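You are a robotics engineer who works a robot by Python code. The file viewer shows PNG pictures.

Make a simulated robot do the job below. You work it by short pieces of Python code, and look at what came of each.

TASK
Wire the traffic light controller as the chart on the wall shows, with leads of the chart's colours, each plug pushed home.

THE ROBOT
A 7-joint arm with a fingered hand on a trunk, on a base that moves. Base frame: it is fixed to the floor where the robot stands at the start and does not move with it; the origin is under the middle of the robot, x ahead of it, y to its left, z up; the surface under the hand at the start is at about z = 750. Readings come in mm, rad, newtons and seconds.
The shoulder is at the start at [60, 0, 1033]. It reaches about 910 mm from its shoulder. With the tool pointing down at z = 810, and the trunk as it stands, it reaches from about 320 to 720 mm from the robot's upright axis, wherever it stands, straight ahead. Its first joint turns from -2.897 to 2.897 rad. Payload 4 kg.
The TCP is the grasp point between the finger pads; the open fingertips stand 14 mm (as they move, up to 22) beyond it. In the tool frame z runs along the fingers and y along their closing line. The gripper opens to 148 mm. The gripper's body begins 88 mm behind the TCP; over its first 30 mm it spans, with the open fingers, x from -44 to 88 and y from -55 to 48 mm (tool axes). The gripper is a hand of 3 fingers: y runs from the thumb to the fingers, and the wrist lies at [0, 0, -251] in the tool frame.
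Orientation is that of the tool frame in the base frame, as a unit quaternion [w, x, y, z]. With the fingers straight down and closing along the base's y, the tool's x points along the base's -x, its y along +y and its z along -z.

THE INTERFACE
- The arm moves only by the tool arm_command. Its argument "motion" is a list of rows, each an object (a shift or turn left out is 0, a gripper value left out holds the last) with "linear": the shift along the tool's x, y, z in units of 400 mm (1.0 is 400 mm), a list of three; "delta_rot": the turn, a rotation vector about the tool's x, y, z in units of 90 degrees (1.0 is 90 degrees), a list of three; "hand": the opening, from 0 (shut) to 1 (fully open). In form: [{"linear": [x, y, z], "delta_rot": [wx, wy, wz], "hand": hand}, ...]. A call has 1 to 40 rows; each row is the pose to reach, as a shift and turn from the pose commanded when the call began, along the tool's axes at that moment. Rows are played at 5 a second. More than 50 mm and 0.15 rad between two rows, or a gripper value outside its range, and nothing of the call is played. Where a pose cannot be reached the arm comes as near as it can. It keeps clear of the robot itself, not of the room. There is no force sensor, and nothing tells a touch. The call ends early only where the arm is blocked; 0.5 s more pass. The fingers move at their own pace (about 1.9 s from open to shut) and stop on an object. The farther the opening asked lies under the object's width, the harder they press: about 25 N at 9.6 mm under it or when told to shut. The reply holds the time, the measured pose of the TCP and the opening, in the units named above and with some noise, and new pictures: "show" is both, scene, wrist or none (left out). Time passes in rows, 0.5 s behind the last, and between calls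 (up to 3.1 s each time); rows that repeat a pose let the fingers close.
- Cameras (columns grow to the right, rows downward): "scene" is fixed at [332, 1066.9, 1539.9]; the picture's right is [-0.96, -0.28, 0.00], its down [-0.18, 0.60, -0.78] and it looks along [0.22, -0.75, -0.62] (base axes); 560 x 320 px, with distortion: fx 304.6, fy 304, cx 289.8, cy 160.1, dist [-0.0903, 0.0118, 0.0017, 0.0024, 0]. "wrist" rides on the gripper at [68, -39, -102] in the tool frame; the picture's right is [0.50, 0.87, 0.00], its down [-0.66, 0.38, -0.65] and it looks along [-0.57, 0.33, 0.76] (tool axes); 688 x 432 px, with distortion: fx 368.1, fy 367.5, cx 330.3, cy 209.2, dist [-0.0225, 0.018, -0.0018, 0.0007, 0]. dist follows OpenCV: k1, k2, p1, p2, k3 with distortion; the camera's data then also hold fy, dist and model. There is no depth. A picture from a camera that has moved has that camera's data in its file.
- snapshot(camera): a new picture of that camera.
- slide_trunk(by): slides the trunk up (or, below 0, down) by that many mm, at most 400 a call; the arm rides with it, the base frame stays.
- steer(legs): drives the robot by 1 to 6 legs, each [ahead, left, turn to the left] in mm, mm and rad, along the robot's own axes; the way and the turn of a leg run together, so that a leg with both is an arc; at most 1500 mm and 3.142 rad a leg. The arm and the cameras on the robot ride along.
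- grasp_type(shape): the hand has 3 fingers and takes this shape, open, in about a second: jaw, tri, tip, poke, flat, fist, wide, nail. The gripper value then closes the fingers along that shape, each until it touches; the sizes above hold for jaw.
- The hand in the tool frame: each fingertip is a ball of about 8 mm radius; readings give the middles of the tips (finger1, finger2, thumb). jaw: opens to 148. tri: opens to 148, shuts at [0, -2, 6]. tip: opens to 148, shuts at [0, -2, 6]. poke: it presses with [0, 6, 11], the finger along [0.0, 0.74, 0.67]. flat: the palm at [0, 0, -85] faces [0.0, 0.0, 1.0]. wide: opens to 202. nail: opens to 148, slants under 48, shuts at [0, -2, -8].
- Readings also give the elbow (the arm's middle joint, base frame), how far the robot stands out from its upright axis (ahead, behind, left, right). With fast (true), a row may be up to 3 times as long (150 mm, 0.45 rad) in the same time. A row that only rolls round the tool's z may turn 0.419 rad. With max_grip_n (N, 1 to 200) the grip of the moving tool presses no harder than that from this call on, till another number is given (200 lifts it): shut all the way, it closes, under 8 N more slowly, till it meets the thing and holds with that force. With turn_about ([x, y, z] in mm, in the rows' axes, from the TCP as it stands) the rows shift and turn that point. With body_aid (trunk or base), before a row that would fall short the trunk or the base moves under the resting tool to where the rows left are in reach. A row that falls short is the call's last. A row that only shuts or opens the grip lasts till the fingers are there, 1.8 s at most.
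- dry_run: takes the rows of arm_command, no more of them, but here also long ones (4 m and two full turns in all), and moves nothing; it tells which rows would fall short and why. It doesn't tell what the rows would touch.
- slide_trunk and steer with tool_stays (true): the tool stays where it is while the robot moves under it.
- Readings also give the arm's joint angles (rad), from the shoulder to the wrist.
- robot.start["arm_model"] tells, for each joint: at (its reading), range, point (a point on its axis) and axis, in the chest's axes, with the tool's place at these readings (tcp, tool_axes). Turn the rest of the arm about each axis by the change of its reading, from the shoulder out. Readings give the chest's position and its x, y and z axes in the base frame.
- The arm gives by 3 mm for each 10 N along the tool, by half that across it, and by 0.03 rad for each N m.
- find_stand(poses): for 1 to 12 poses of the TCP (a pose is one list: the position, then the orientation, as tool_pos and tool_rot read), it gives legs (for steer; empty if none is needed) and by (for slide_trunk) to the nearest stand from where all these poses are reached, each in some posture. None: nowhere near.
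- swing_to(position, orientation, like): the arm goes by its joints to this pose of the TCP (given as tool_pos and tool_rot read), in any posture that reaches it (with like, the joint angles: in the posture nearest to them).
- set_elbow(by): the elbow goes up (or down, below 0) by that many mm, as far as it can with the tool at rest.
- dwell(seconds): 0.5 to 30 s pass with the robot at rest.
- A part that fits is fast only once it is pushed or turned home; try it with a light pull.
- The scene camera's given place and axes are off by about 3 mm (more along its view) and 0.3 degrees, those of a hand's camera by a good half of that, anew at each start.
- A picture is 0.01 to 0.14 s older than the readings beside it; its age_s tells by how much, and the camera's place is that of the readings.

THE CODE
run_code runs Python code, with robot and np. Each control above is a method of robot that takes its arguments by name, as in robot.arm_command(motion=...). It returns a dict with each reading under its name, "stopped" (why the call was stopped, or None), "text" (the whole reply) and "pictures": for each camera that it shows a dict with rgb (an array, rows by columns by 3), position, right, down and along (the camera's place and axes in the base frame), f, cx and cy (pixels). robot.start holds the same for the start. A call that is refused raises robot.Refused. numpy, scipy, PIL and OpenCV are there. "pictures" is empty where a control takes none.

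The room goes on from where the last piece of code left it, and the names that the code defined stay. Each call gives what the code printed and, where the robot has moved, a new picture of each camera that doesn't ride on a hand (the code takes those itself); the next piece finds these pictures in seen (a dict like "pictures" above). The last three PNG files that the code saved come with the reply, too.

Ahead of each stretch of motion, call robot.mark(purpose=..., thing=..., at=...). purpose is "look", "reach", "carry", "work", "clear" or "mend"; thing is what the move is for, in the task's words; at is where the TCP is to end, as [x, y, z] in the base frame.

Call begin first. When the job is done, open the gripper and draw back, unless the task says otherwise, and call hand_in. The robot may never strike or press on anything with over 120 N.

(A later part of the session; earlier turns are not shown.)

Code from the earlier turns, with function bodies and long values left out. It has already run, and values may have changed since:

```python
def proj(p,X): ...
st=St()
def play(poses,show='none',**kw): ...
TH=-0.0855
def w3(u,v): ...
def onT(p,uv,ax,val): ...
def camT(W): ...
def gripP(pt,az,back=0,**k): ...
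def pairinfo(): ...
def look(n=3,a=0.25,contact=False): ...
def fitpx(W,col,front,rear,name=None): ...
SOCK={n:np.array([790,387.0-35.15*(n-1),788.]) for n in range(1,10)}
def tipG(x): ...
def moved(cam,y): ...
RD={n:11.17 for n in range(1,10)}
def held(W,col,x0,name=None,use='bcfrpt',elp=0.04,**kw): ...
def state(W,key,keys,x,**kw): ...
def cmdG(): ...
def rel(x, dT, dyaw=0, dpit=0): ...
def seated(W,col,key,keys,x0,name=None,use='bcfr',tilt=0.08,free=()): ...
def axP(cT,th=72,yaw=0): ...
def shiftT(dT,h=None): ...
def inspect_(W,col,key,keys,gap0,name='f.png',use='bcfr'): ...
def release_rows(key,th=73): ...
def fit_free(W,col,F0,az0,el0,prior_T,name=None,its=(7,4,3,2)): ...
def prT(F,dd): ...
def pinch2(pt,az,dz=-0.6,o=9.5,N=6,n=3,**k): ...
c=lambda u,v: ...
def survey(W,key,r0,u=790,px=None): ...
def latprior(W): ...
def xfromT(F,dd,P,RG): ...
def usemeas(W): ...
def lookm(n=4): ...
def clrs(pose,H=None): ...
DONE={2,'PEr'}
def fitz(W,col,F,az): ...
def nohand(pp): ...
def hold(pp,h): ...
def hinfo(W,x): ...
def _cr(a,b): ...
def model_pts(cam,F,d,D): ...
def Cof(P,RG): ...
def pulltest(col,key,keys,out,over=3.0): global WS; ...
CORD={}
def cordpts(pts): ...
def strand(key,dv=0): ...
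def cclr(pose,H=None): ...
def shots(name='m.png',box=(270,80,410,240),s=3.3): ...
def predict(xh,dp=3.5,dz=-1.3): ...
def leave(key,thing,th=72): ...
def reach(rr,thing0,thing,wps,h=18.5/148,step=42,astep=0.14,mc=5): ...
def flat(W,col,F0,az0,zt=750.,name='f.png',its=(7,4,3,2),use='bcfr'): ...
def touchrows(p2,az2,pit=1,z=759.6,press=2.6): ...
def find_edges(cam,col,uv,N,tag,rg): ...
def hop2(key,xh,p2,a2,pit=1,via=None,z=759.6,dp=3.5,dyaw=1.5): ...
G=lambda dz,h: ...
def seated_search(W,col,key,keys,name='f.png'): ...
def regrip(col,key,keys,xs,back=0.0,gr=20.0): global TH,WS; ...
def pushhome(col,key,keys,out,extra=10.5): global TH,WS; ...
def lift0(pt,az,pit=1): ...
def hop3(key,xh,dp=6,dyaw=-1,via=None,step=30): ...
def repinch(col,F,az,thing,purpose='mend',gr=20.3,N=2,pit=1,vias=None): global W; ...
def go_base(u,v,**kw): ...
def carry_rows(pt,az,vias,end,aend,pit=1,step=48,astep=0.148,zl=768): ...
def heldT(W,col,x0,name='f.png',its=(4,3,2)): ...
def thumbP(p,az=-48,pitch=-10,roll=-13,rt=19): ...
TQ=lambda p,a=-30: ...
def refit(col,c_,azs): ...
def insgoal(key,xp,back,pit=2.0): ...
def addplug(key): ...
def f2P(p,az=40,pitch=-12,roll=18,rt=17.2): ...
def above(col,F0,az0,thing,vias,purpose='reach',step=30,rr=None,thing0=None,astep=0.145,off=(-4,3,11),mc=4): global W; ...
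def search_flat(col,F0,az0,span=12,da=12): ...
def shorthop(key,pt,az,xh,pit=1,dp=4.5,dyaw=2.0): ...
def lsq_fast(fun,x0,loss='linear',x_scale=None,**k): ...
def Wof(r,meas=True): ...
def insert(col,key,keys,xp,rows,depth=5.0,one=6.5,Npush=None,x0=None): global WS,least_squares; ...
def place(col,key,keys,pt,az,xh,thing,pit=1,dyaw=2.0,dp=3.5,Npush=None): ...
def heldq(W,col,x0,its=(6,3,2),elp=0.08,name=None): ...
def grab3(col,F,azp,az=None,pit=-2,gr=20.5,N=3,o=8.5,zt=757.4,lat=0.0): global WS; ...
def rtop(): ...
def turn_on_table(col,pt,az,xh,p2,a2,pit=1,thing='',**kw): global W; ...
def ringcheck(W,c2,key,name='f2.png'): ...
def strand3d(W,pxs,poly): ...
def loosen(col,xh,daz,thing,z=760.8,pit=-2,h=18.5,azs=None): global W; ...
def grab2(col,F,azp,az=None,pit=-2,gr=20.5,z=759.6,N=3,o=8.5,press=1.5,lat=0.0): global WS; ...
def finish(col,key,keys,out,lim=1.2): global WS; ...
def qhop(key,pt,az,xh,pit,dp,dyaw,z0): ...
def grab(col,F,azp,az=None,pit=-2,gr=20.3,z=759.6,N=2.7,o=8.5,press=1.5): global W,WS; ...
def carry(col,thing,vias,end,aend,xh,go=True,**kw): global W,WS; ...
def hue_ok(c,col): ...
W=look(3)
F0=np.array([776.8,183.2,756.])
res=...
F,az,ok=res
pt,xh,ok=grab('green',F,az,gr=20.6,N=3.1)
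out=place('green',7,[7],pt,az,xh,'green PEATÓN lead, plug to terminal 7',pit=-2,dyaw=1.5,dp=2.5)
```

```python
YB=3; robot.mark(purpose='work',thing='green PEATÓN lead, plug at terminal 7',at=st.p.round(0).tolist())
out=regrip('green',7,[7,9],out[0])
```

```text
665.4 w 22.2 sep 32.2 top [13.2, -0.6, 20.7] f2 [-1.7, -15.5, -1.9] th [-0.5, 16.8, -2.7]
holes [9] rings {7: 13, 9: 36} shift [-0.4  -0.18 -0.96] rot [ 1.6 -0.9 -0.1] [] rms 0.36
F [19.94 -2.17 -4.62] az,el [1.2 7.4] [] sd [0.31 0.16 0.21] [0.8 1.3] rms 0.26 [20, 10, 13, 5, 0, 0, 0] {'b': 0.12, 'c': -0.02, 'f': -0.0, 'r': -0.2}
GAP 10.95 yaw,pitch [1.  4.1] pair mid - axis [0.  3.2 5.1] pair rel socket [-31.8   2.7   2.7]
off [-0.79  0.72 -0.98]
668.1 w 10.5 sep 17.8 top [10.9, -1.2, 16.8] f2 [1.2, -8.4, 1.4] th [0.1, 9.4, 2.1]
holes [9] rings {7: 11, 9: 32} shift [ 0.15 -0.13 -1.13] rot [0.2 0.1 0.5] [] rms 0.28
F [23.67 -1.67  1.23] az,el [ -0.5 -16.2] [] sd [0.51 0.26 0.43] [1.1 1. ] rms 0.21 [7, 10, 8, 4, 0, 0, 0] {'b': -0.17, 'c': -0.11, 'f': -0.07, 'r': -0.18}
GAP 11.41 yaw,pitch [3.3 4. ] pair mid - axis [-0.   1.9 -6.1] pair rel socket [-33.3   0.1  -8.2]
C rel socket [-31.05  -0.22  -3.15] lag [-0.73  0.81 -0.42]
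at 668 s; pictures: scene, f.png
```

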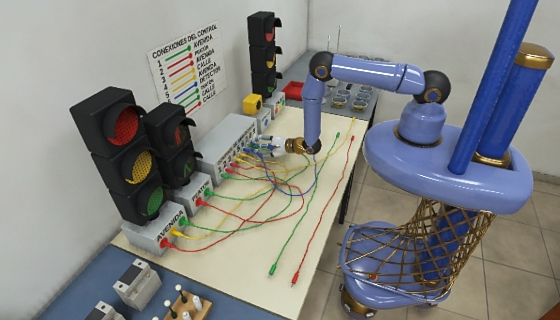

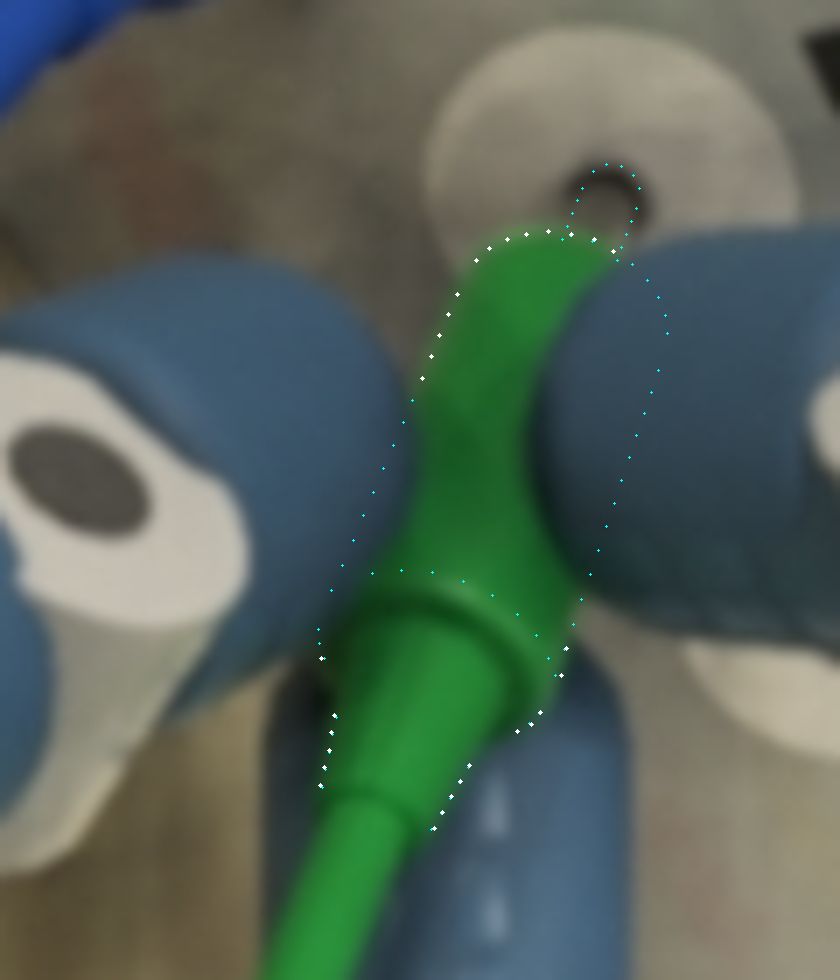

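```python
out=finish('green',7,[7,8,9],out)
```

```text
669.5 w 10.8 sep 17.3 top [9.2, -1.1, 17.6] f2 [0.0, -7.9, 1.8] th [0.1, 9.4, 2.1]
holes [8, 9] rings {8: 12, 9: 36} shift [-0.14 -0.37 -1.05] rot [ 2.8  0.4 -0.6] [] rms 0.31
holes [8, 9] rings {8: 12, 9: 36} shift [-0.14 -0.37 -1.05] rot [ 2.8  0.4 -0.6] [] rms 0.31
F [22.19 -1.95  1.24] az,el [ -1.1 -15.8] [] sd [0.27 0.15 0.25] [0.7 0.7] rms 0.26 [7, 10, 7, 4, 0, 0, 0] {'b': -0.27, 'c': -0.17, 'f': -0.06, 'r': -0.12}
GAP 0.29 yaw,pitch [2.  1.1] pair mid - axis [ 0.   2.3 -5.5] pair rel socket [-21.8   1.5  -5.4]
C rel socket [-18.63   0.97  -0.53] lag [-10.23   1.84   0.26]
670.4 w 10.2 sep 18.1 top [10.1, 0.2, 16.8] f2 [-1.2, -9.2, 2.0] th [0.9, 8.7, 2.0]
holes [8, 9] rings {8: 6, 9: 36} shift [-0.42 -0.94 -0.81] rot [ 0.8  0.8 -1.1] [] rms 0.34
holes [8, 9] rings {8: 6, 9: 36} shift [-0.42 -0.94 -0.81] rot [ 0.8  0.8 -1.1] [] rms 0.34
F [23.64 -1.76  1.06] az,el [ -1.1 -16.8] [] sd [0.29 0.16 0.27] [0.7 0.7] rms 0.22 [6, 10, 7, 3, 0, 0, 0] {'b': -0.19, 'c': -0.08, 'f': -0.02, 'r': -0.17}
GAP 0.63 yaw,pitch [1.9 0.3] pair mid - axis [-0.   1.  -6.2] pair rel socket [-23.7   0.2  -5.7]
C rel socket [-20.39   0.67  -0.82] lag [ 1.27  1.93 -0.25]
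t 670.4 pos [776.5, 111.8, 789.3] err [1.7 3.  0.1] rerr [ 0.001 -0.004  0.001] w 10.2 tips [[10.8, 6.0, 4.5], [-10.0, 4.9, 3.4], [-0.1, -10.1, 5.1]] q [-0.113, 1.326, -0.023, 1.798, 0.044, -1.258, 1.072] base [97.6, 120.8, -0.089]
at 670 s; pictures: scene, f.png, m.png
```

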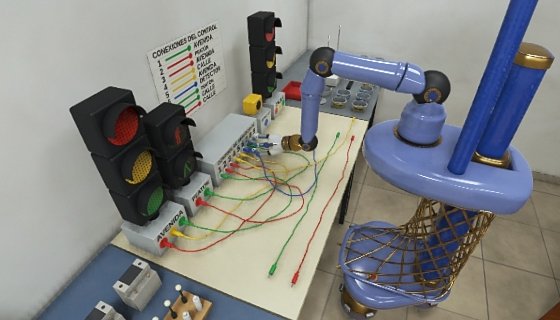

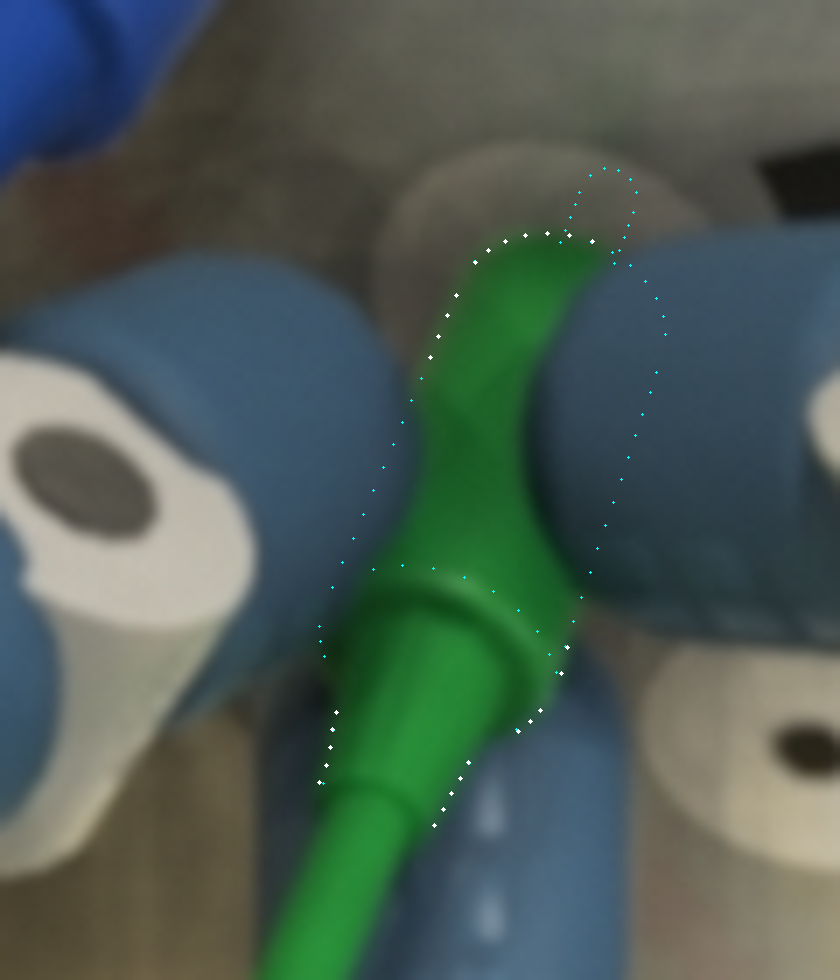

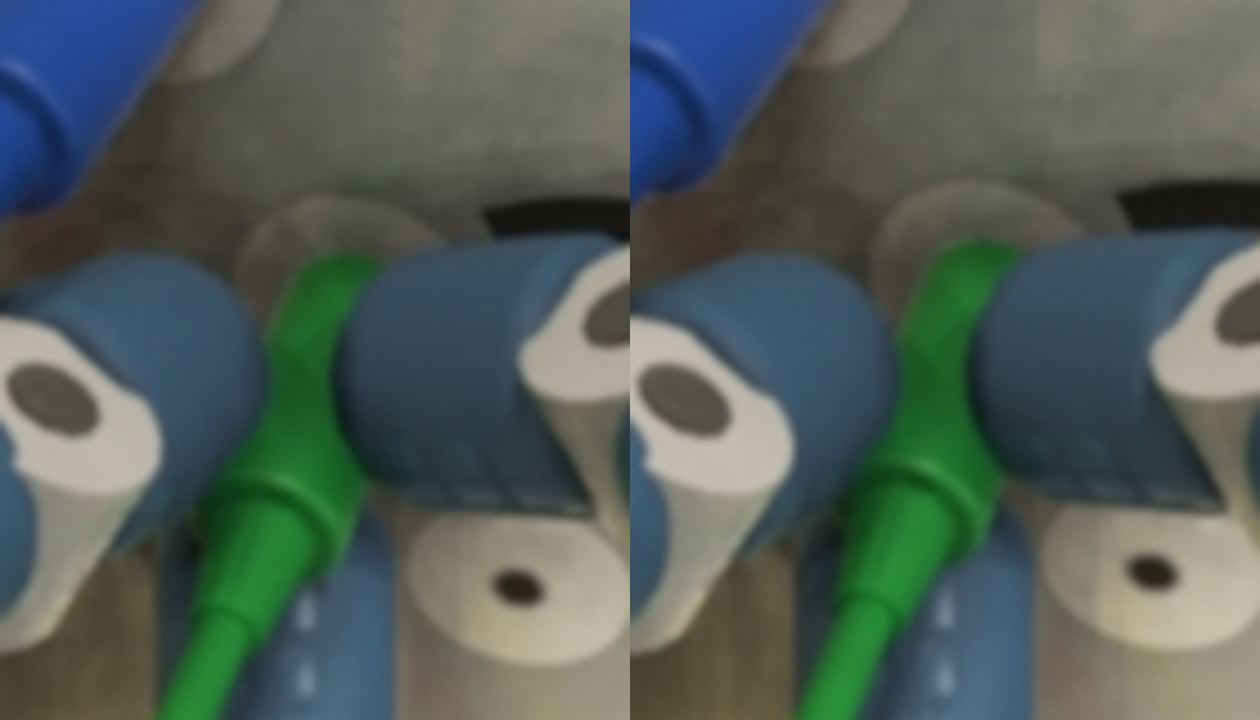

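```python
DONE.add(7); addplug(7); CORD[7]=strand(7,-45)
res=above('blue',[560,-42,756],-74,'blue lead, second plug',[gripP([690,130,822],-15,pitch=0),gripP([600,30,805],-52,pitch=1)],step=42,rr=release_rows(7,TH),thing0='green PEATÓN lead, plug at terminal 7',off=(-8,8,16))
print(res)
```

```text
11 clr 16.8 [] every row is in reach

t 675.1 pos [556.0, -58.6, 784.2] err [-0.7  1.4 -0.5] rerr [ 0.002 -0.003 -0.001] w 18.4 tips [[14.3, 8.2, 5.9], [-14.6, 10.0, 6.1], [-0.6, -17.0, 6.0]] q [-0.117, 1.152, 0.061, 1.993, 1.433, -1.049, 1.045] base [97.3, 120.8, -0.089]
[-0.3  1.1 -0.2]
start 25.5 [561.1 -45.8 756. ] -74
blue F [560.3 -45.7 756. ] az -73.2 rms 0.29 [16, 10, 13, 3, 0, 0, 0]
(array([560.32105848, -45.67162023, 756.01954864]), np.float64(-73.21723105850405), True)
at 675 s; pictures: scene, w.png, f.png
```

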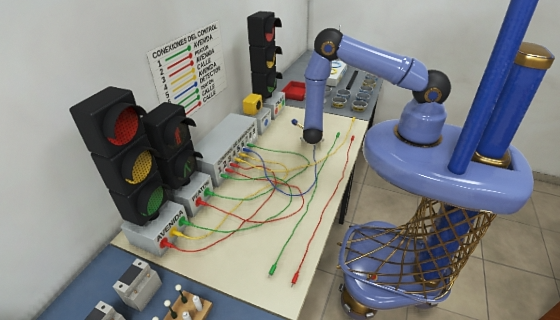

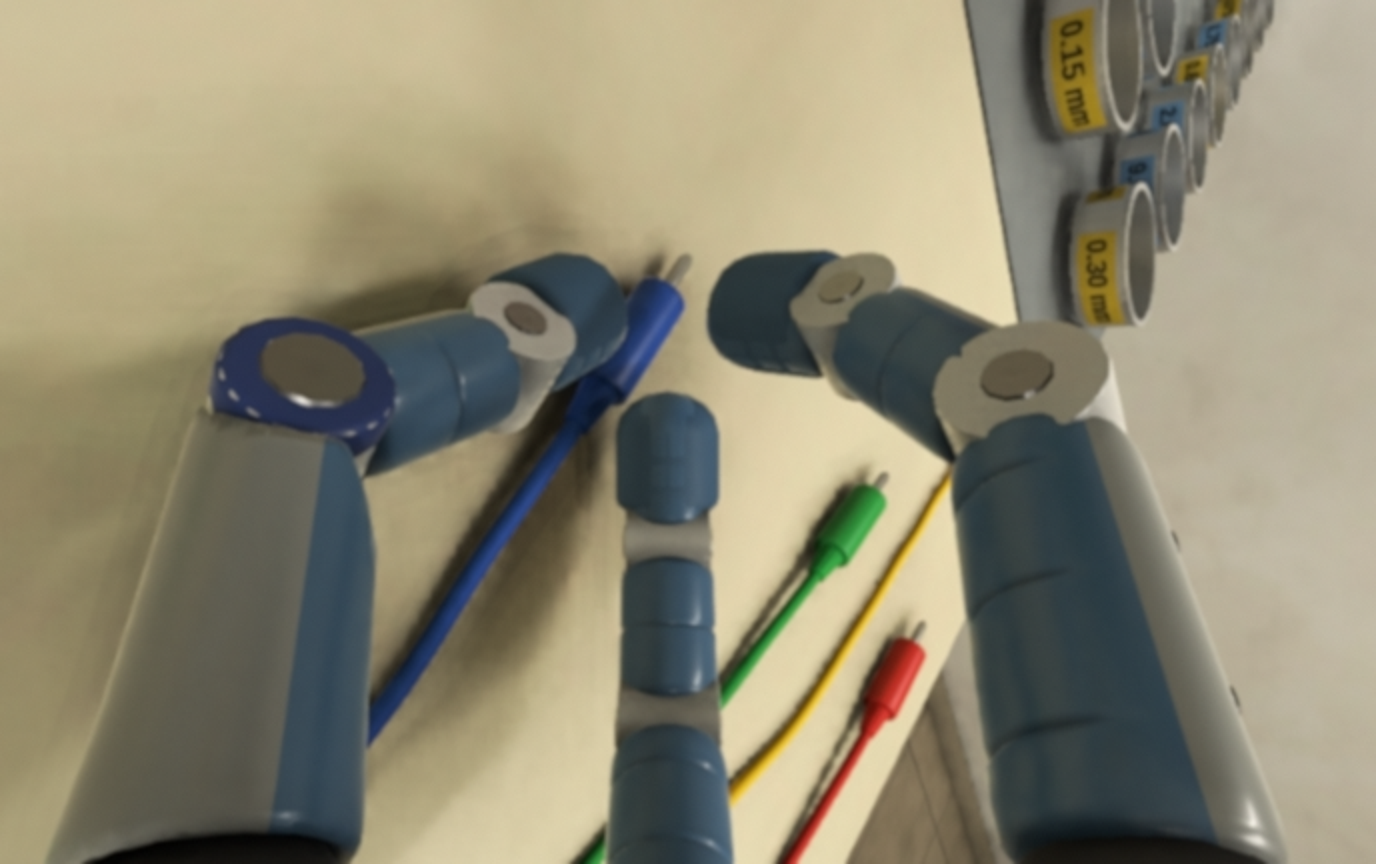

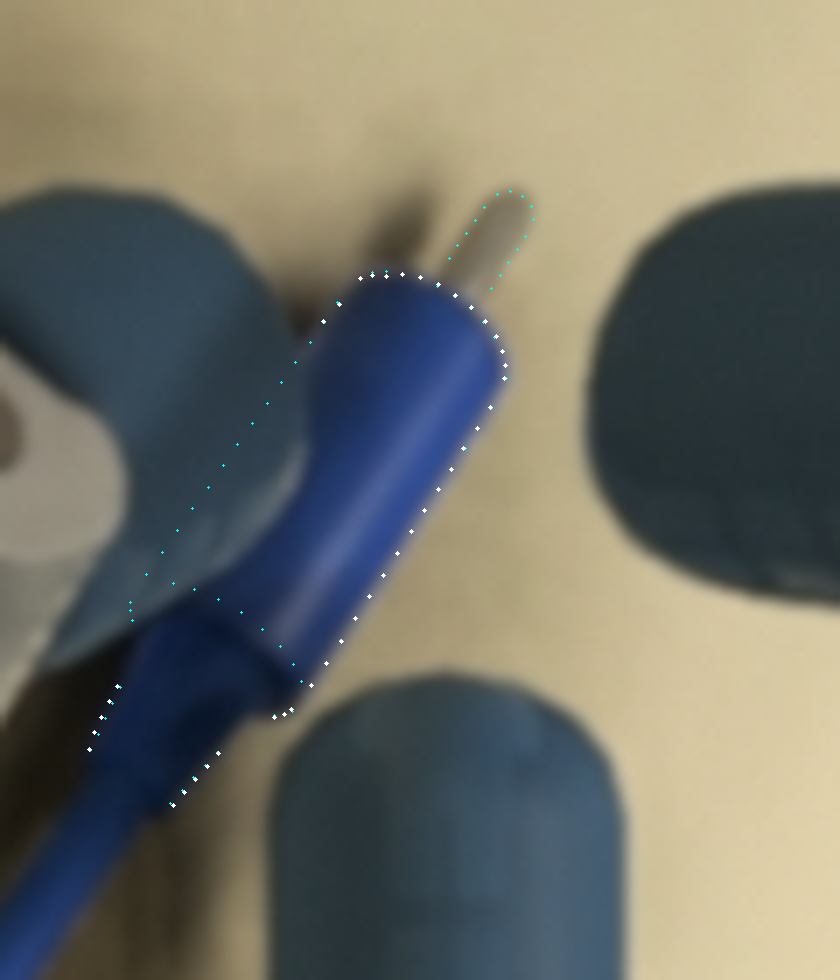

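```python
Fg,azg=fitpx(W,'green',(872,497),(835,548)); Fr,azr=fitpx(W,'red',(910,650),(882,705))
print(onT(W,[w3(945,478),w3(870,610),w3(800,722),w3(737,795)],2,752).round(0))
F,az,ok=res
robot.mark(purpose='reach',thing='blue lead, second plug',at=gripP([554.5,-26,759.6],az,pitch=-2)[0].round(0).tolist())
pt,xh,ok=grab('blue',F,az,gr=20.3,N=3.1)
print(ok)
_=carry('blue','',[(620,-40,769,-50),(700,-34,769,-28)],(744,-26),-18,xh,go=False,pit=-2,step=50,astep=0.2)
```

```text
green [ 459.1 -101.3  756. ] -91.4 init [ 458.7 -103.1  756. ] -91.3 rms 0.47 43
red [390.5 -99.1 756. ] -89.5 init [390.6 -98.9 756. ] -87.7 rms 0.34 35
[[ 423. -162.  752.]
 [ 420.  -89.  752.]
 [ 420.  -39.  752.]
 [ 428.   -7.  752.]]
down 676.2 w 18.6 sep 30.4 top [13.6, 0.0, 19.5] f2 [0.3, -16.0, -0.7] th [-0.6, 14.4, -1.7]
shut 677.2 w 14.9 sep 25.4 top [9.6, -0.2, 16.2] f2 [-0.1, -13.1, 1.2] th [0.1, 12.3, 1.2] [-0.  -0.2  0.3] [11.6 14.5 13.7]
F [19.16 -0.76 -1.43] az,el [0.8 1.9] [] sd [0.39 0.29 0.44] [0.8 1.2] rms 0.46 [6, 10, 7, 3, 0, 0, 0] {'b': 0.09, 'c': -0.54, 'f': 0.02, 'r': 0.21}
   axis at pair [-0.  -1.  -2.1] h 3.3
True
8 25.8 []
every row is in reach

every row is in reach
fingertips at the last pose, as now bent (base frame): [[747.0, -94.0, 776.0], [734.0, -101.0, 761.0], [743.0, -78.0, 761.0]]
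at 677 s; pictures: scene, f.png, w.png
```

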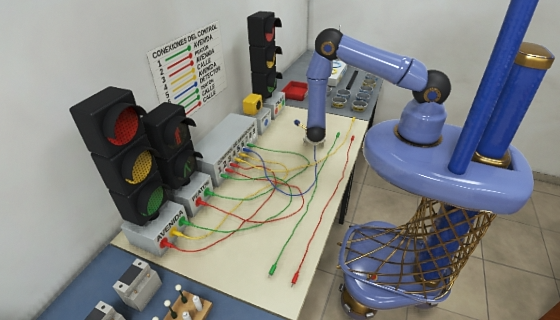

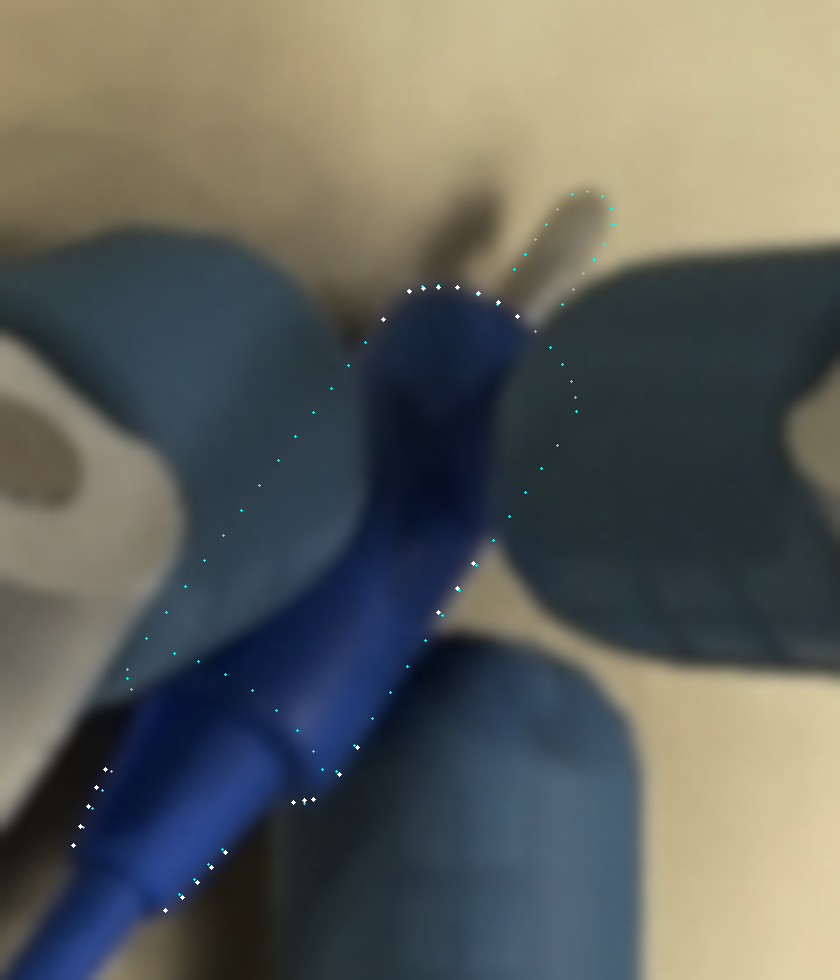

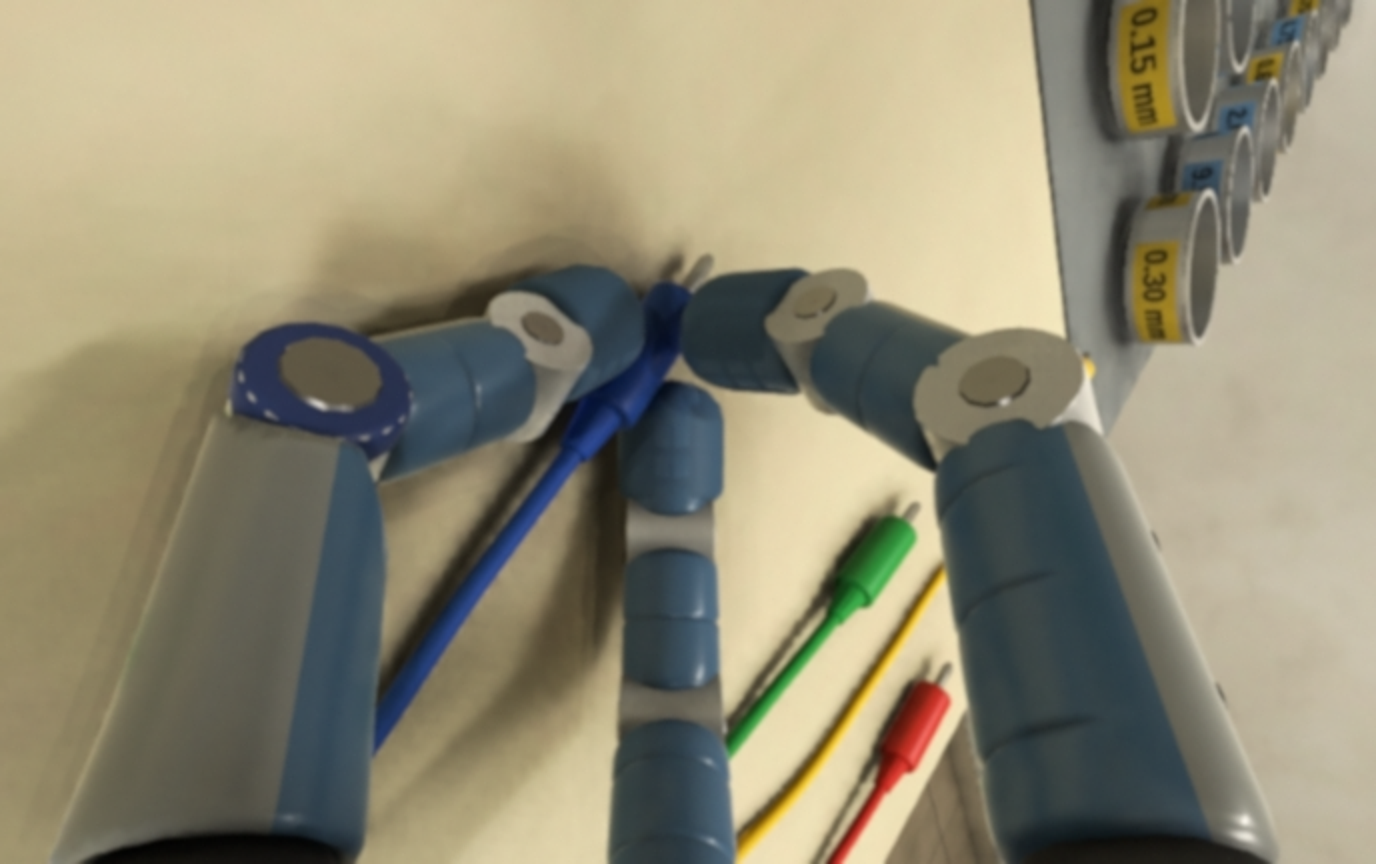

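```python
print(st.r['text'][:900]); print(st.r['stopped']); print(cmdG()[0], pt)
```

```text
time_s: 677.2
tool_pos: [550.1, -73.4, 767.3]
tool_rot: [0.368, 0.813, -0.363, 0.266]
grip_width: 14.9
shape: jaw
fingertips: [[9.9, 6.0, 4.4], [-12.0, 8.2, 4.7], [0.8, -13.7, 4.9]]
joint angles: [-0.072, 1.166, 0.04, 2.007, 1.346, -0.984, 1.073]
elbow: [483.5, 113.9, 1240.2]
joints allow a turn about the tool's z of: [2.618, -4.014]
trunk travel left (down, up): [-574.0, 16.0]
robot x, y, heading: [97.3, 120.8, -0.089]
stands out: [541.0, 352.0, 329.0, 304.0]
chest position: [97.8, 122.7, 1141.2]
chest axes: [[0.996, -0.0889, 0.0], [0.0889, 0.996, -0.0001], [0.0001, 0.0001, 1.0]]
None
[554.4595577  -26.23627077 758.1       ] [554.4595577  -26.23627077 759.6       ]
at 677 s; pictures: none, as the robot has not moved
```

```python
r=play([gripP(pt+[0,0,-0.4],az,pitch=-2)+(8.5/148,)]*2,show='wrist',max_grip_n=3.3); W=Wof(r); print(r['time_s'],pairinfo(),rtop()); x,ok=heldq(W,'blue',xh,name='f.png',elp=0.025,its=(6,3,2)); hinfo(W,x)
```

```text
677.9 w 14.8 sep 25.4 top [9.6, -0.2, 16.2] f2 [-0.1, -13.1, 1.2] th [0.1, 12.3, 1.2] [11.6 14.5 13.7]
F [19.42 -0.75 -1.65] az,el [1.1 1.9] [] sd [0.39 0.3  0.44] [0.8 1.2] rms 0.5 [5, 10, 7, 3, 0, 0, 0] {'b': 0.15, 'c': -0.61, 'f': 0.03, 'r': 0.18}
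   axis at pair [-0.  -1.1 -2.3] h 3.5
at 678 s; pictures: scene, f.png
```

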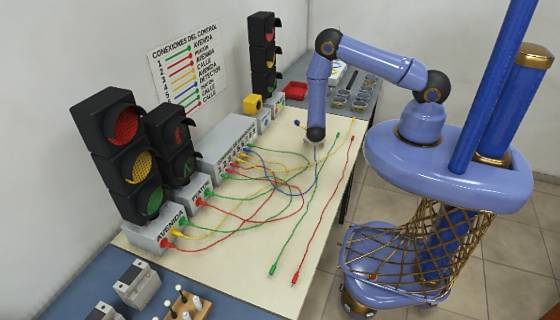

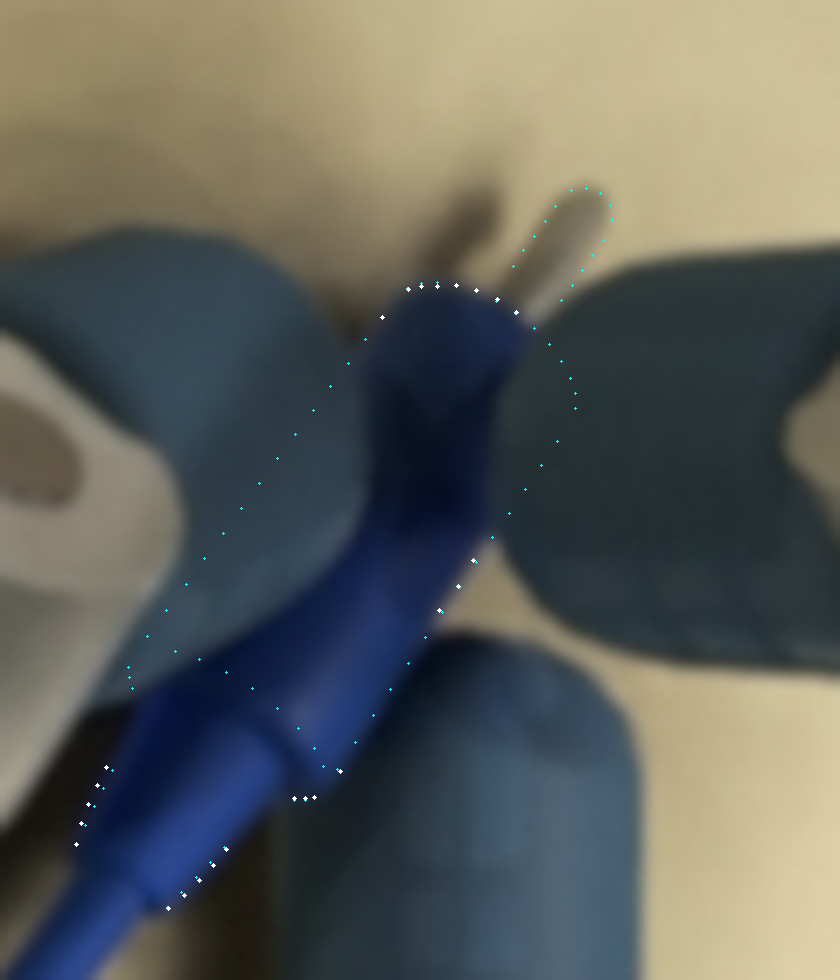

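```python
r=play([gripP(pt+[0,0,-0.4],az,pitch=-2)+(5/148,)]*2,show='wrist',max_grip_n=3.3); W=Wof(r); print(r['time_s'],pairinfo(),rtop()); x,ok=heldq(W,'blue',xh,name='f.png',elp=0.025,its=(6,3,2)); hinfo(W,x)
```

```text
678.5 w 14.8 sep 25.4 top [9.6, -0.2, 16.2] f2 [-0.1, -13.1, 1.2] th [0.1, 12.3, 1.2] [11.6 14.5 13.7]
F [19.34 -0.72 -1.67] az,el [1.1 1.8] [] sd [0.39 0.29 0.44] [0.8 1.2] rms 0.49 [5, 10, 7, 3, 0, 0, 0] {'b': 0.14, 'c': -0.6, 'f': 0.03, 'r': 0.18}
   axis at pair [-0.  -1.1 -2.3] h 3.5
at 679 s; pictures: scene, f.png
```

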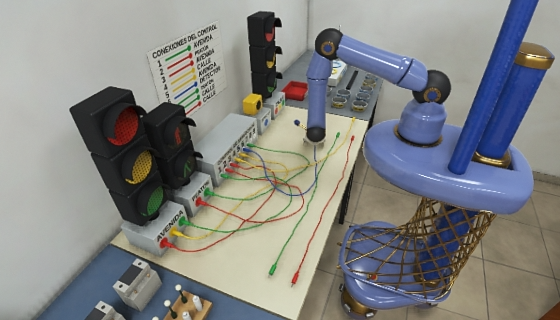

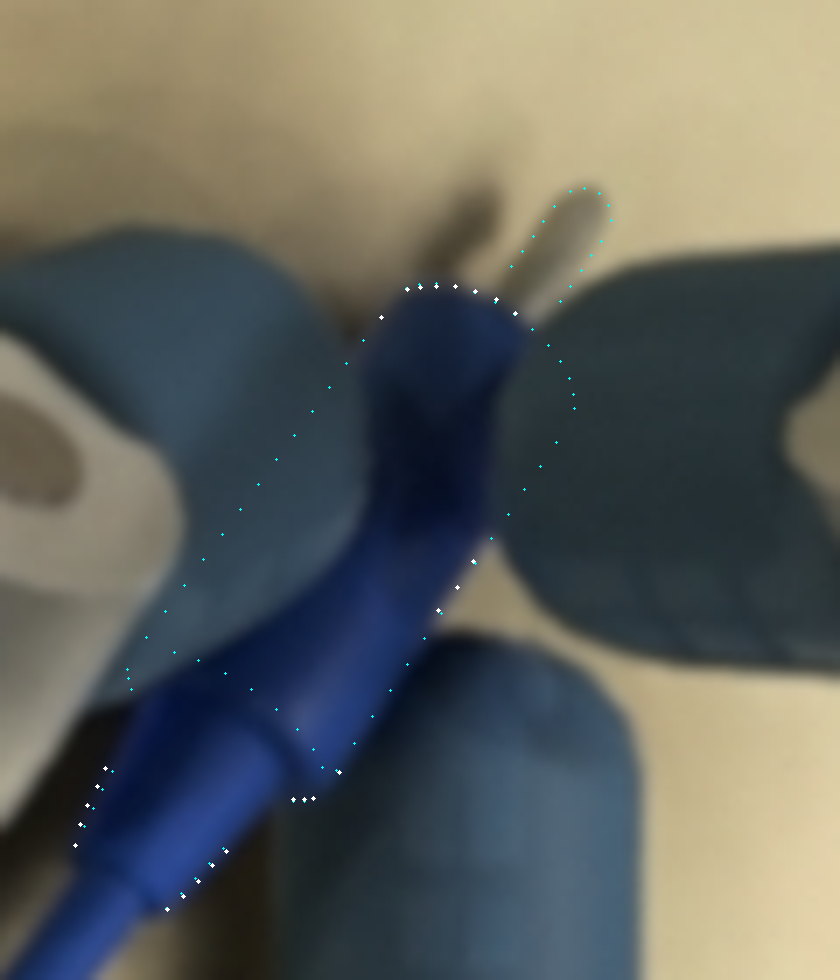

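```python
r=play([gripP(pt+[0,0,-1.0],az,pitch=-2)+(9.6/148,)]*2,show='wrist',max_grip_n=20); W=Wof(r); print(r['time_s'],pairinfo(),rtop()); x,ok=heldq(W,'blue',xh,name='f.png',elp=0.025,its=(6,3,2)); hinfo(W,x)
```

```text
679.4 w 13.3 sep 21.9 top [4.1, 0.4, 13.5] f2 [0.7, -11.0, 1.4] th [-0.1, 10.9, 0.4] [ 6.3 12.4 12.9]
F [19.13 -0.77 -0.83] az,el [0.1 2.3] [] sd [0.44 0.33 0.51] [0.9 1.3] rms 0.48 [3, 10, 6, 3, 0, 0, 0] {'b': -0.05, 'c': -0.56, 'f': -0.01, 'r': 0.34}
   axis at pair [ 0.3 -0.8 -1.6] h 2.5
at 679 s; pictures: scene, f.png
```

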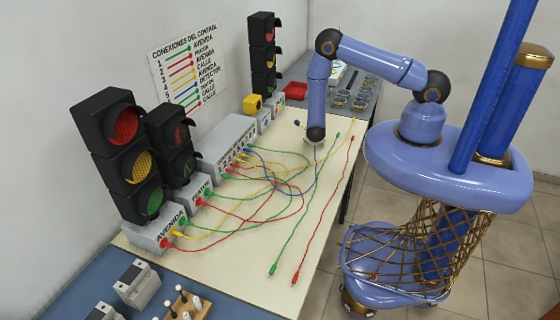

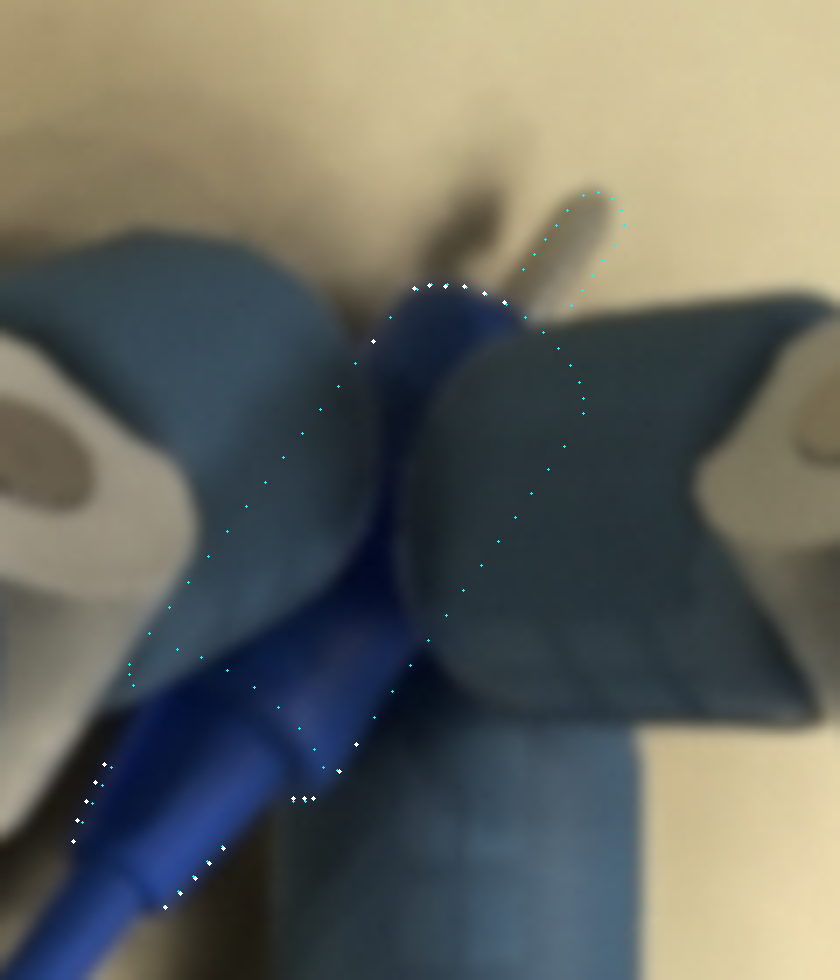

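```python
xh=x
xh2=carry('blue','blue lead, plug to DETECTOR',[(620,-40,766,-50),(700,-34,766,-28)],(744,-26),-18,xh,pit=-2,step=48,astep=0.2)
print(rtop())
```

```text
8 25.8 []
every row is in reach

681.5 w 11.4 sep 22.4 top [8.6, 0.9, 14.5] f2 [1.3, -11.3, 0.5] th [0.8, 11.1, 0.8] [ 0.5  0.8 -0.3]
F [20.74 -1.61 -3.89] az,el [0.3 2.5] [] sd [0.33 0.26 0.39] [0.9 1.5] rms 0.36 [8, 8, 6, 3, 0, 0, 0] {'b': 0.33, 'c': -0.12, 'f': 0.03, 'r': -0.05}
   axis at pair [ 1.  -1.7 -4.8] h 5.4
True
[ 9.7 12.8 12.7]
at 682 s; pictures: scene, w.png, f.png
```

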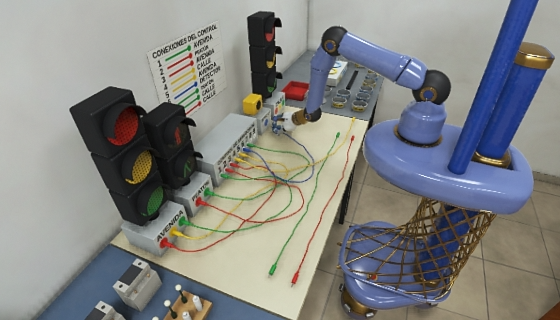

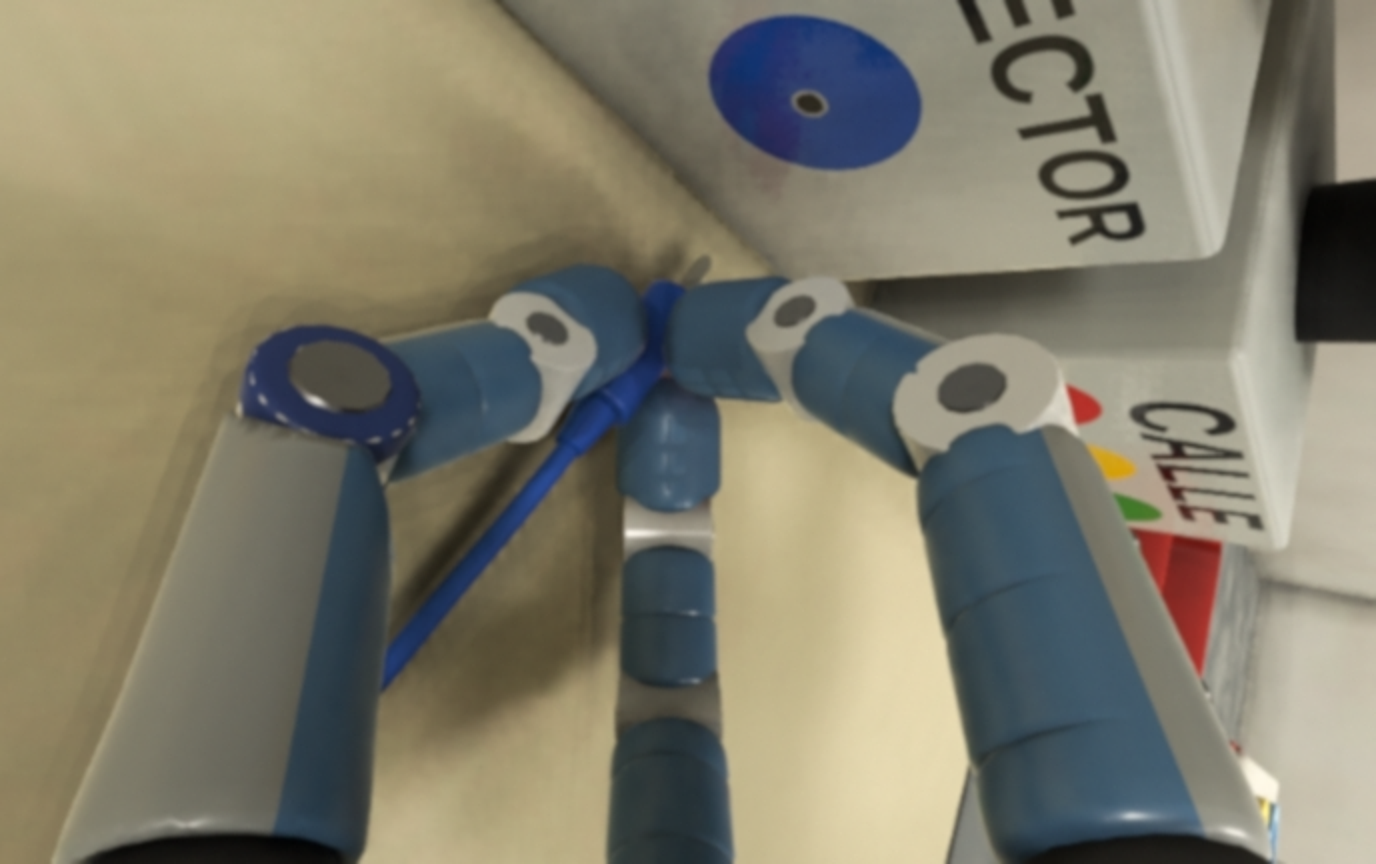

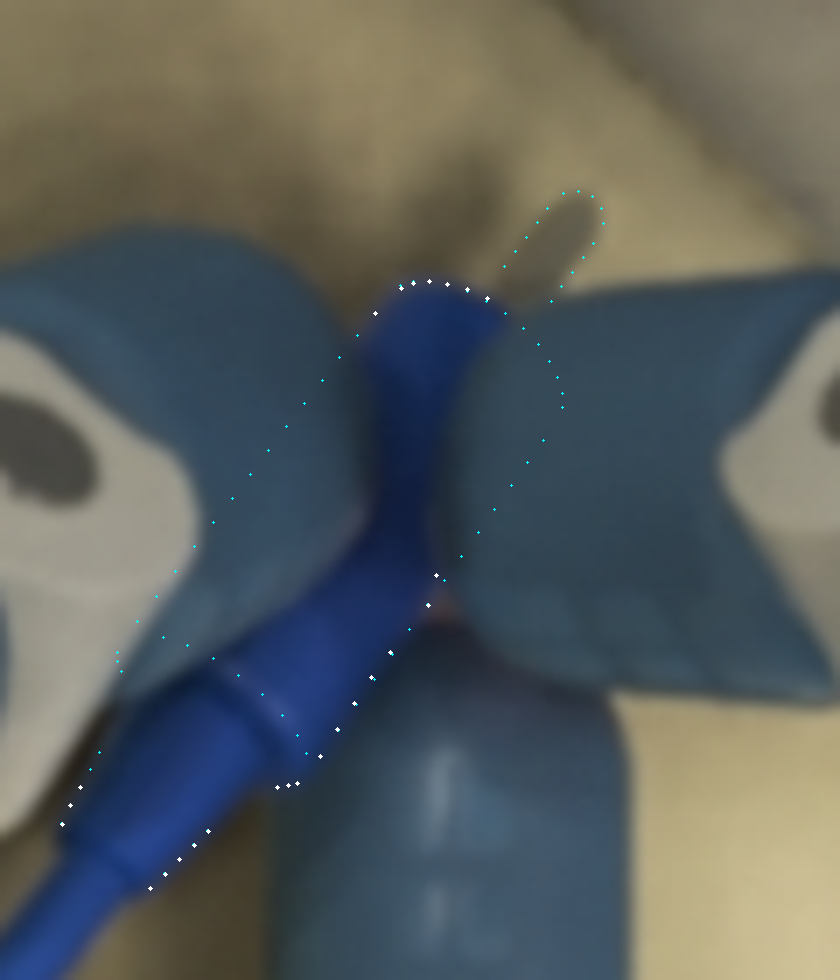

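```python
W=look(3); print(SOCK['DET'],RD.get('DET'))
c_,r_=survey(W,'DET',17.15,px=np.array(w3(809,103)))
res=loosen('blue',xh2,-4,'blue lead, fresh pinch before DETECTOR')
c2_,r2_=survey(W,'DET',17.15,px=proj(camT(W),[c_])[0]); print(res)
```

```text
[790.         -20.32900845 788.4       ] 17.15
DET [790.   -16.73 788.42] r 17.28 34 rms 0.65 cam [708.2  57.3 860. ]
682.5 w 16.4 sep 29.5 top [10.0, 0.6, 16.8] f2 [0.4, -14.8, -0.5] th [-0.6, 14.7, -1.2] [-0.4 -0.   0.5] hand -22.0
start 19.1 [760.9 -32.9 756. ] -18.0
blue F [761.8 -34.9 756. ] az -20.7 rms 0.22 [12, 10, 8, 4, 0, 0, 0]
DET [790.   -16.76 788.33] r 17.32 28 rms 0.78 cam [713.3  57.8 860.8]
(array([761.83548857, -34.86444935, 756.01301326]), np.float64(-20.674725850983357), True)
at 683 s; pictures: scene, w.png, f.png
```

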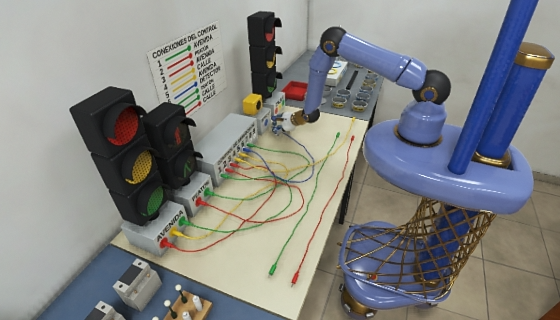

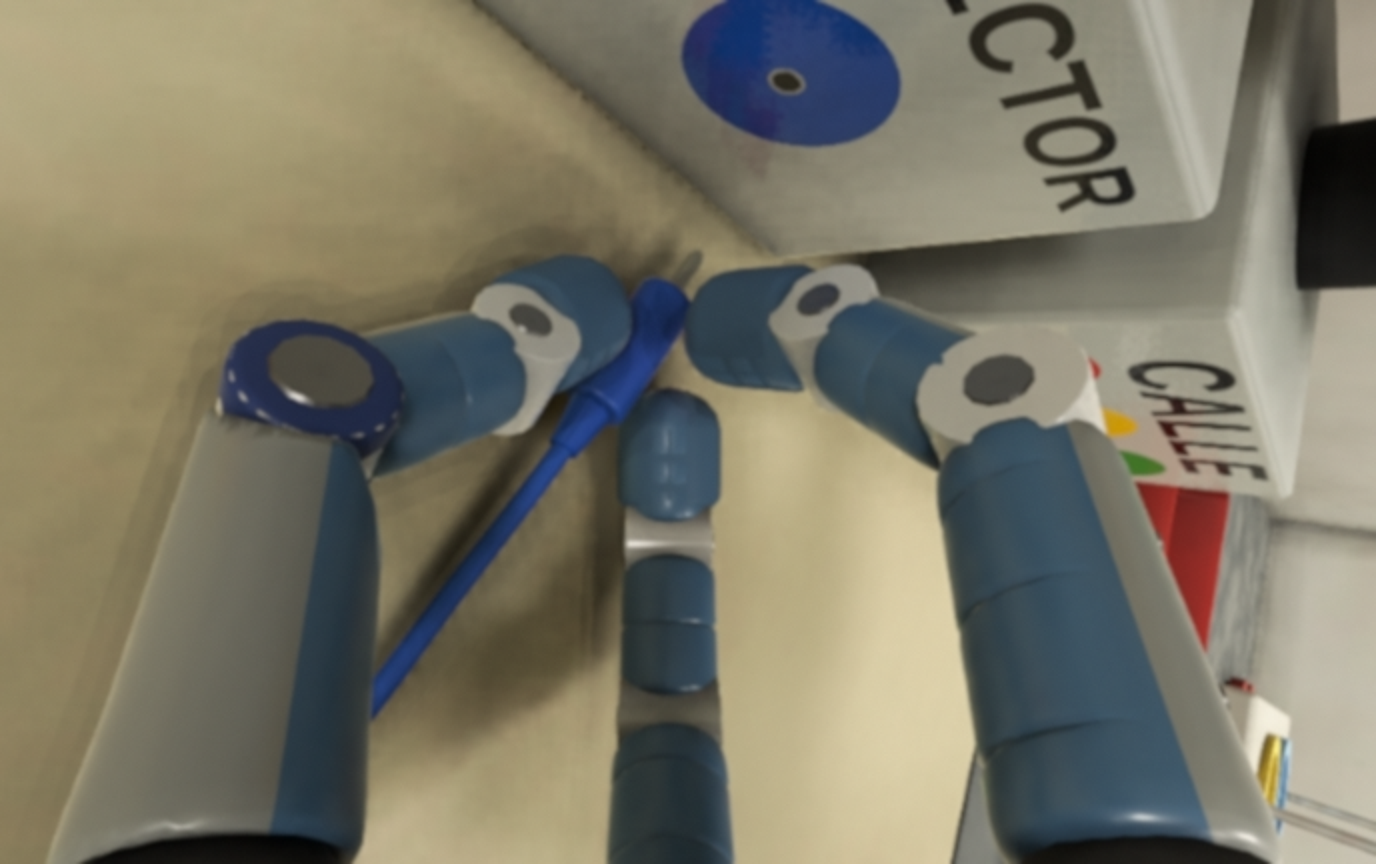

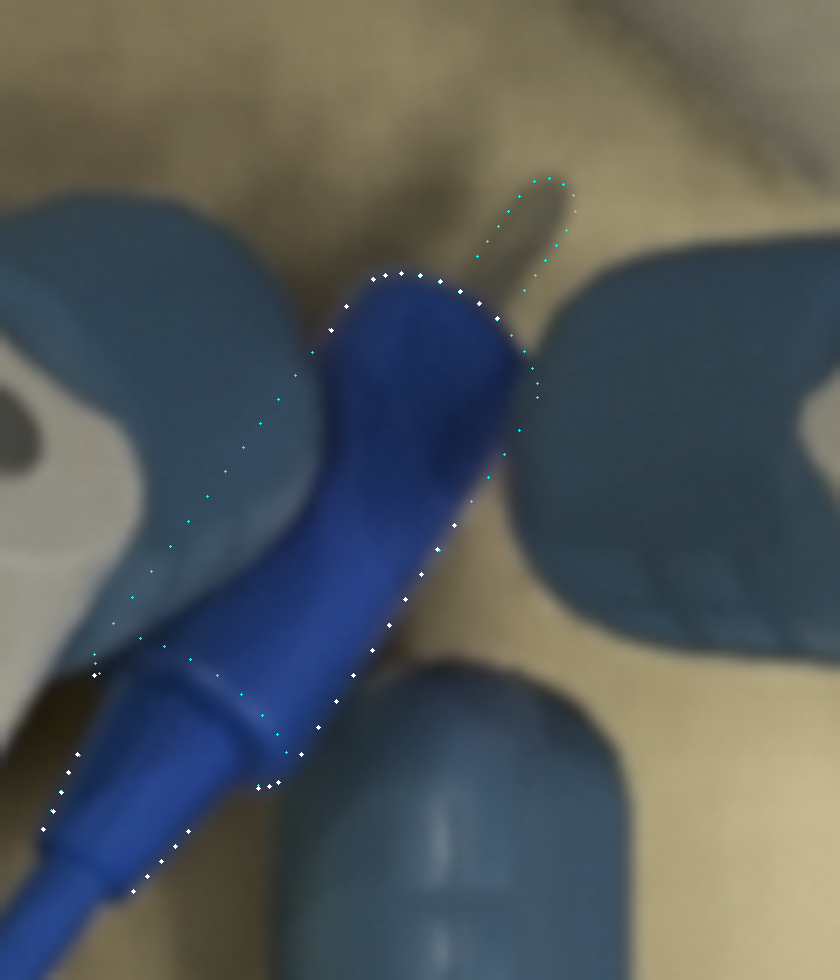

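```python
SOCK['DET']=np.array([790,-16.7,788.4])
F,az,ok=res
pt,az,xh=grab2('blue',F,az,gr=20.5,N=3.1)
PYAW=0; _=qhop('DET',pt,az,xh,-2,2.5,0,cmdG()[0][2])
```

```text
shut 683.9 w 14.7 sep 25.9 top [8.5, -0.3, 15.8] f2 [0.1, -13.5, 1.2] th [-0.6, 12.4, 0.6] [ 0.3 -0.2  1.4] [10.5 14.8 14.3]
F [20.83 -0.87 -1.9 ] az,el [2.2 2.3] [] sd [0.28 0.23 0.35] [0.7 1. ] rms 0.2 [6, 10, 7, 3, 0, 0, 0] {'b': 0.13, 'c': -0.06, 'f': -0.0, 'r': -0.08}
   axis at pair [-0.2 -1.7 -2.7] h 3.6
5 clr 19.6 turn 18.5 dist 14 [{}, {}, {}, {}, {}] every row is in reach
at 684 s; pictures: scene, f.png, w.png
```

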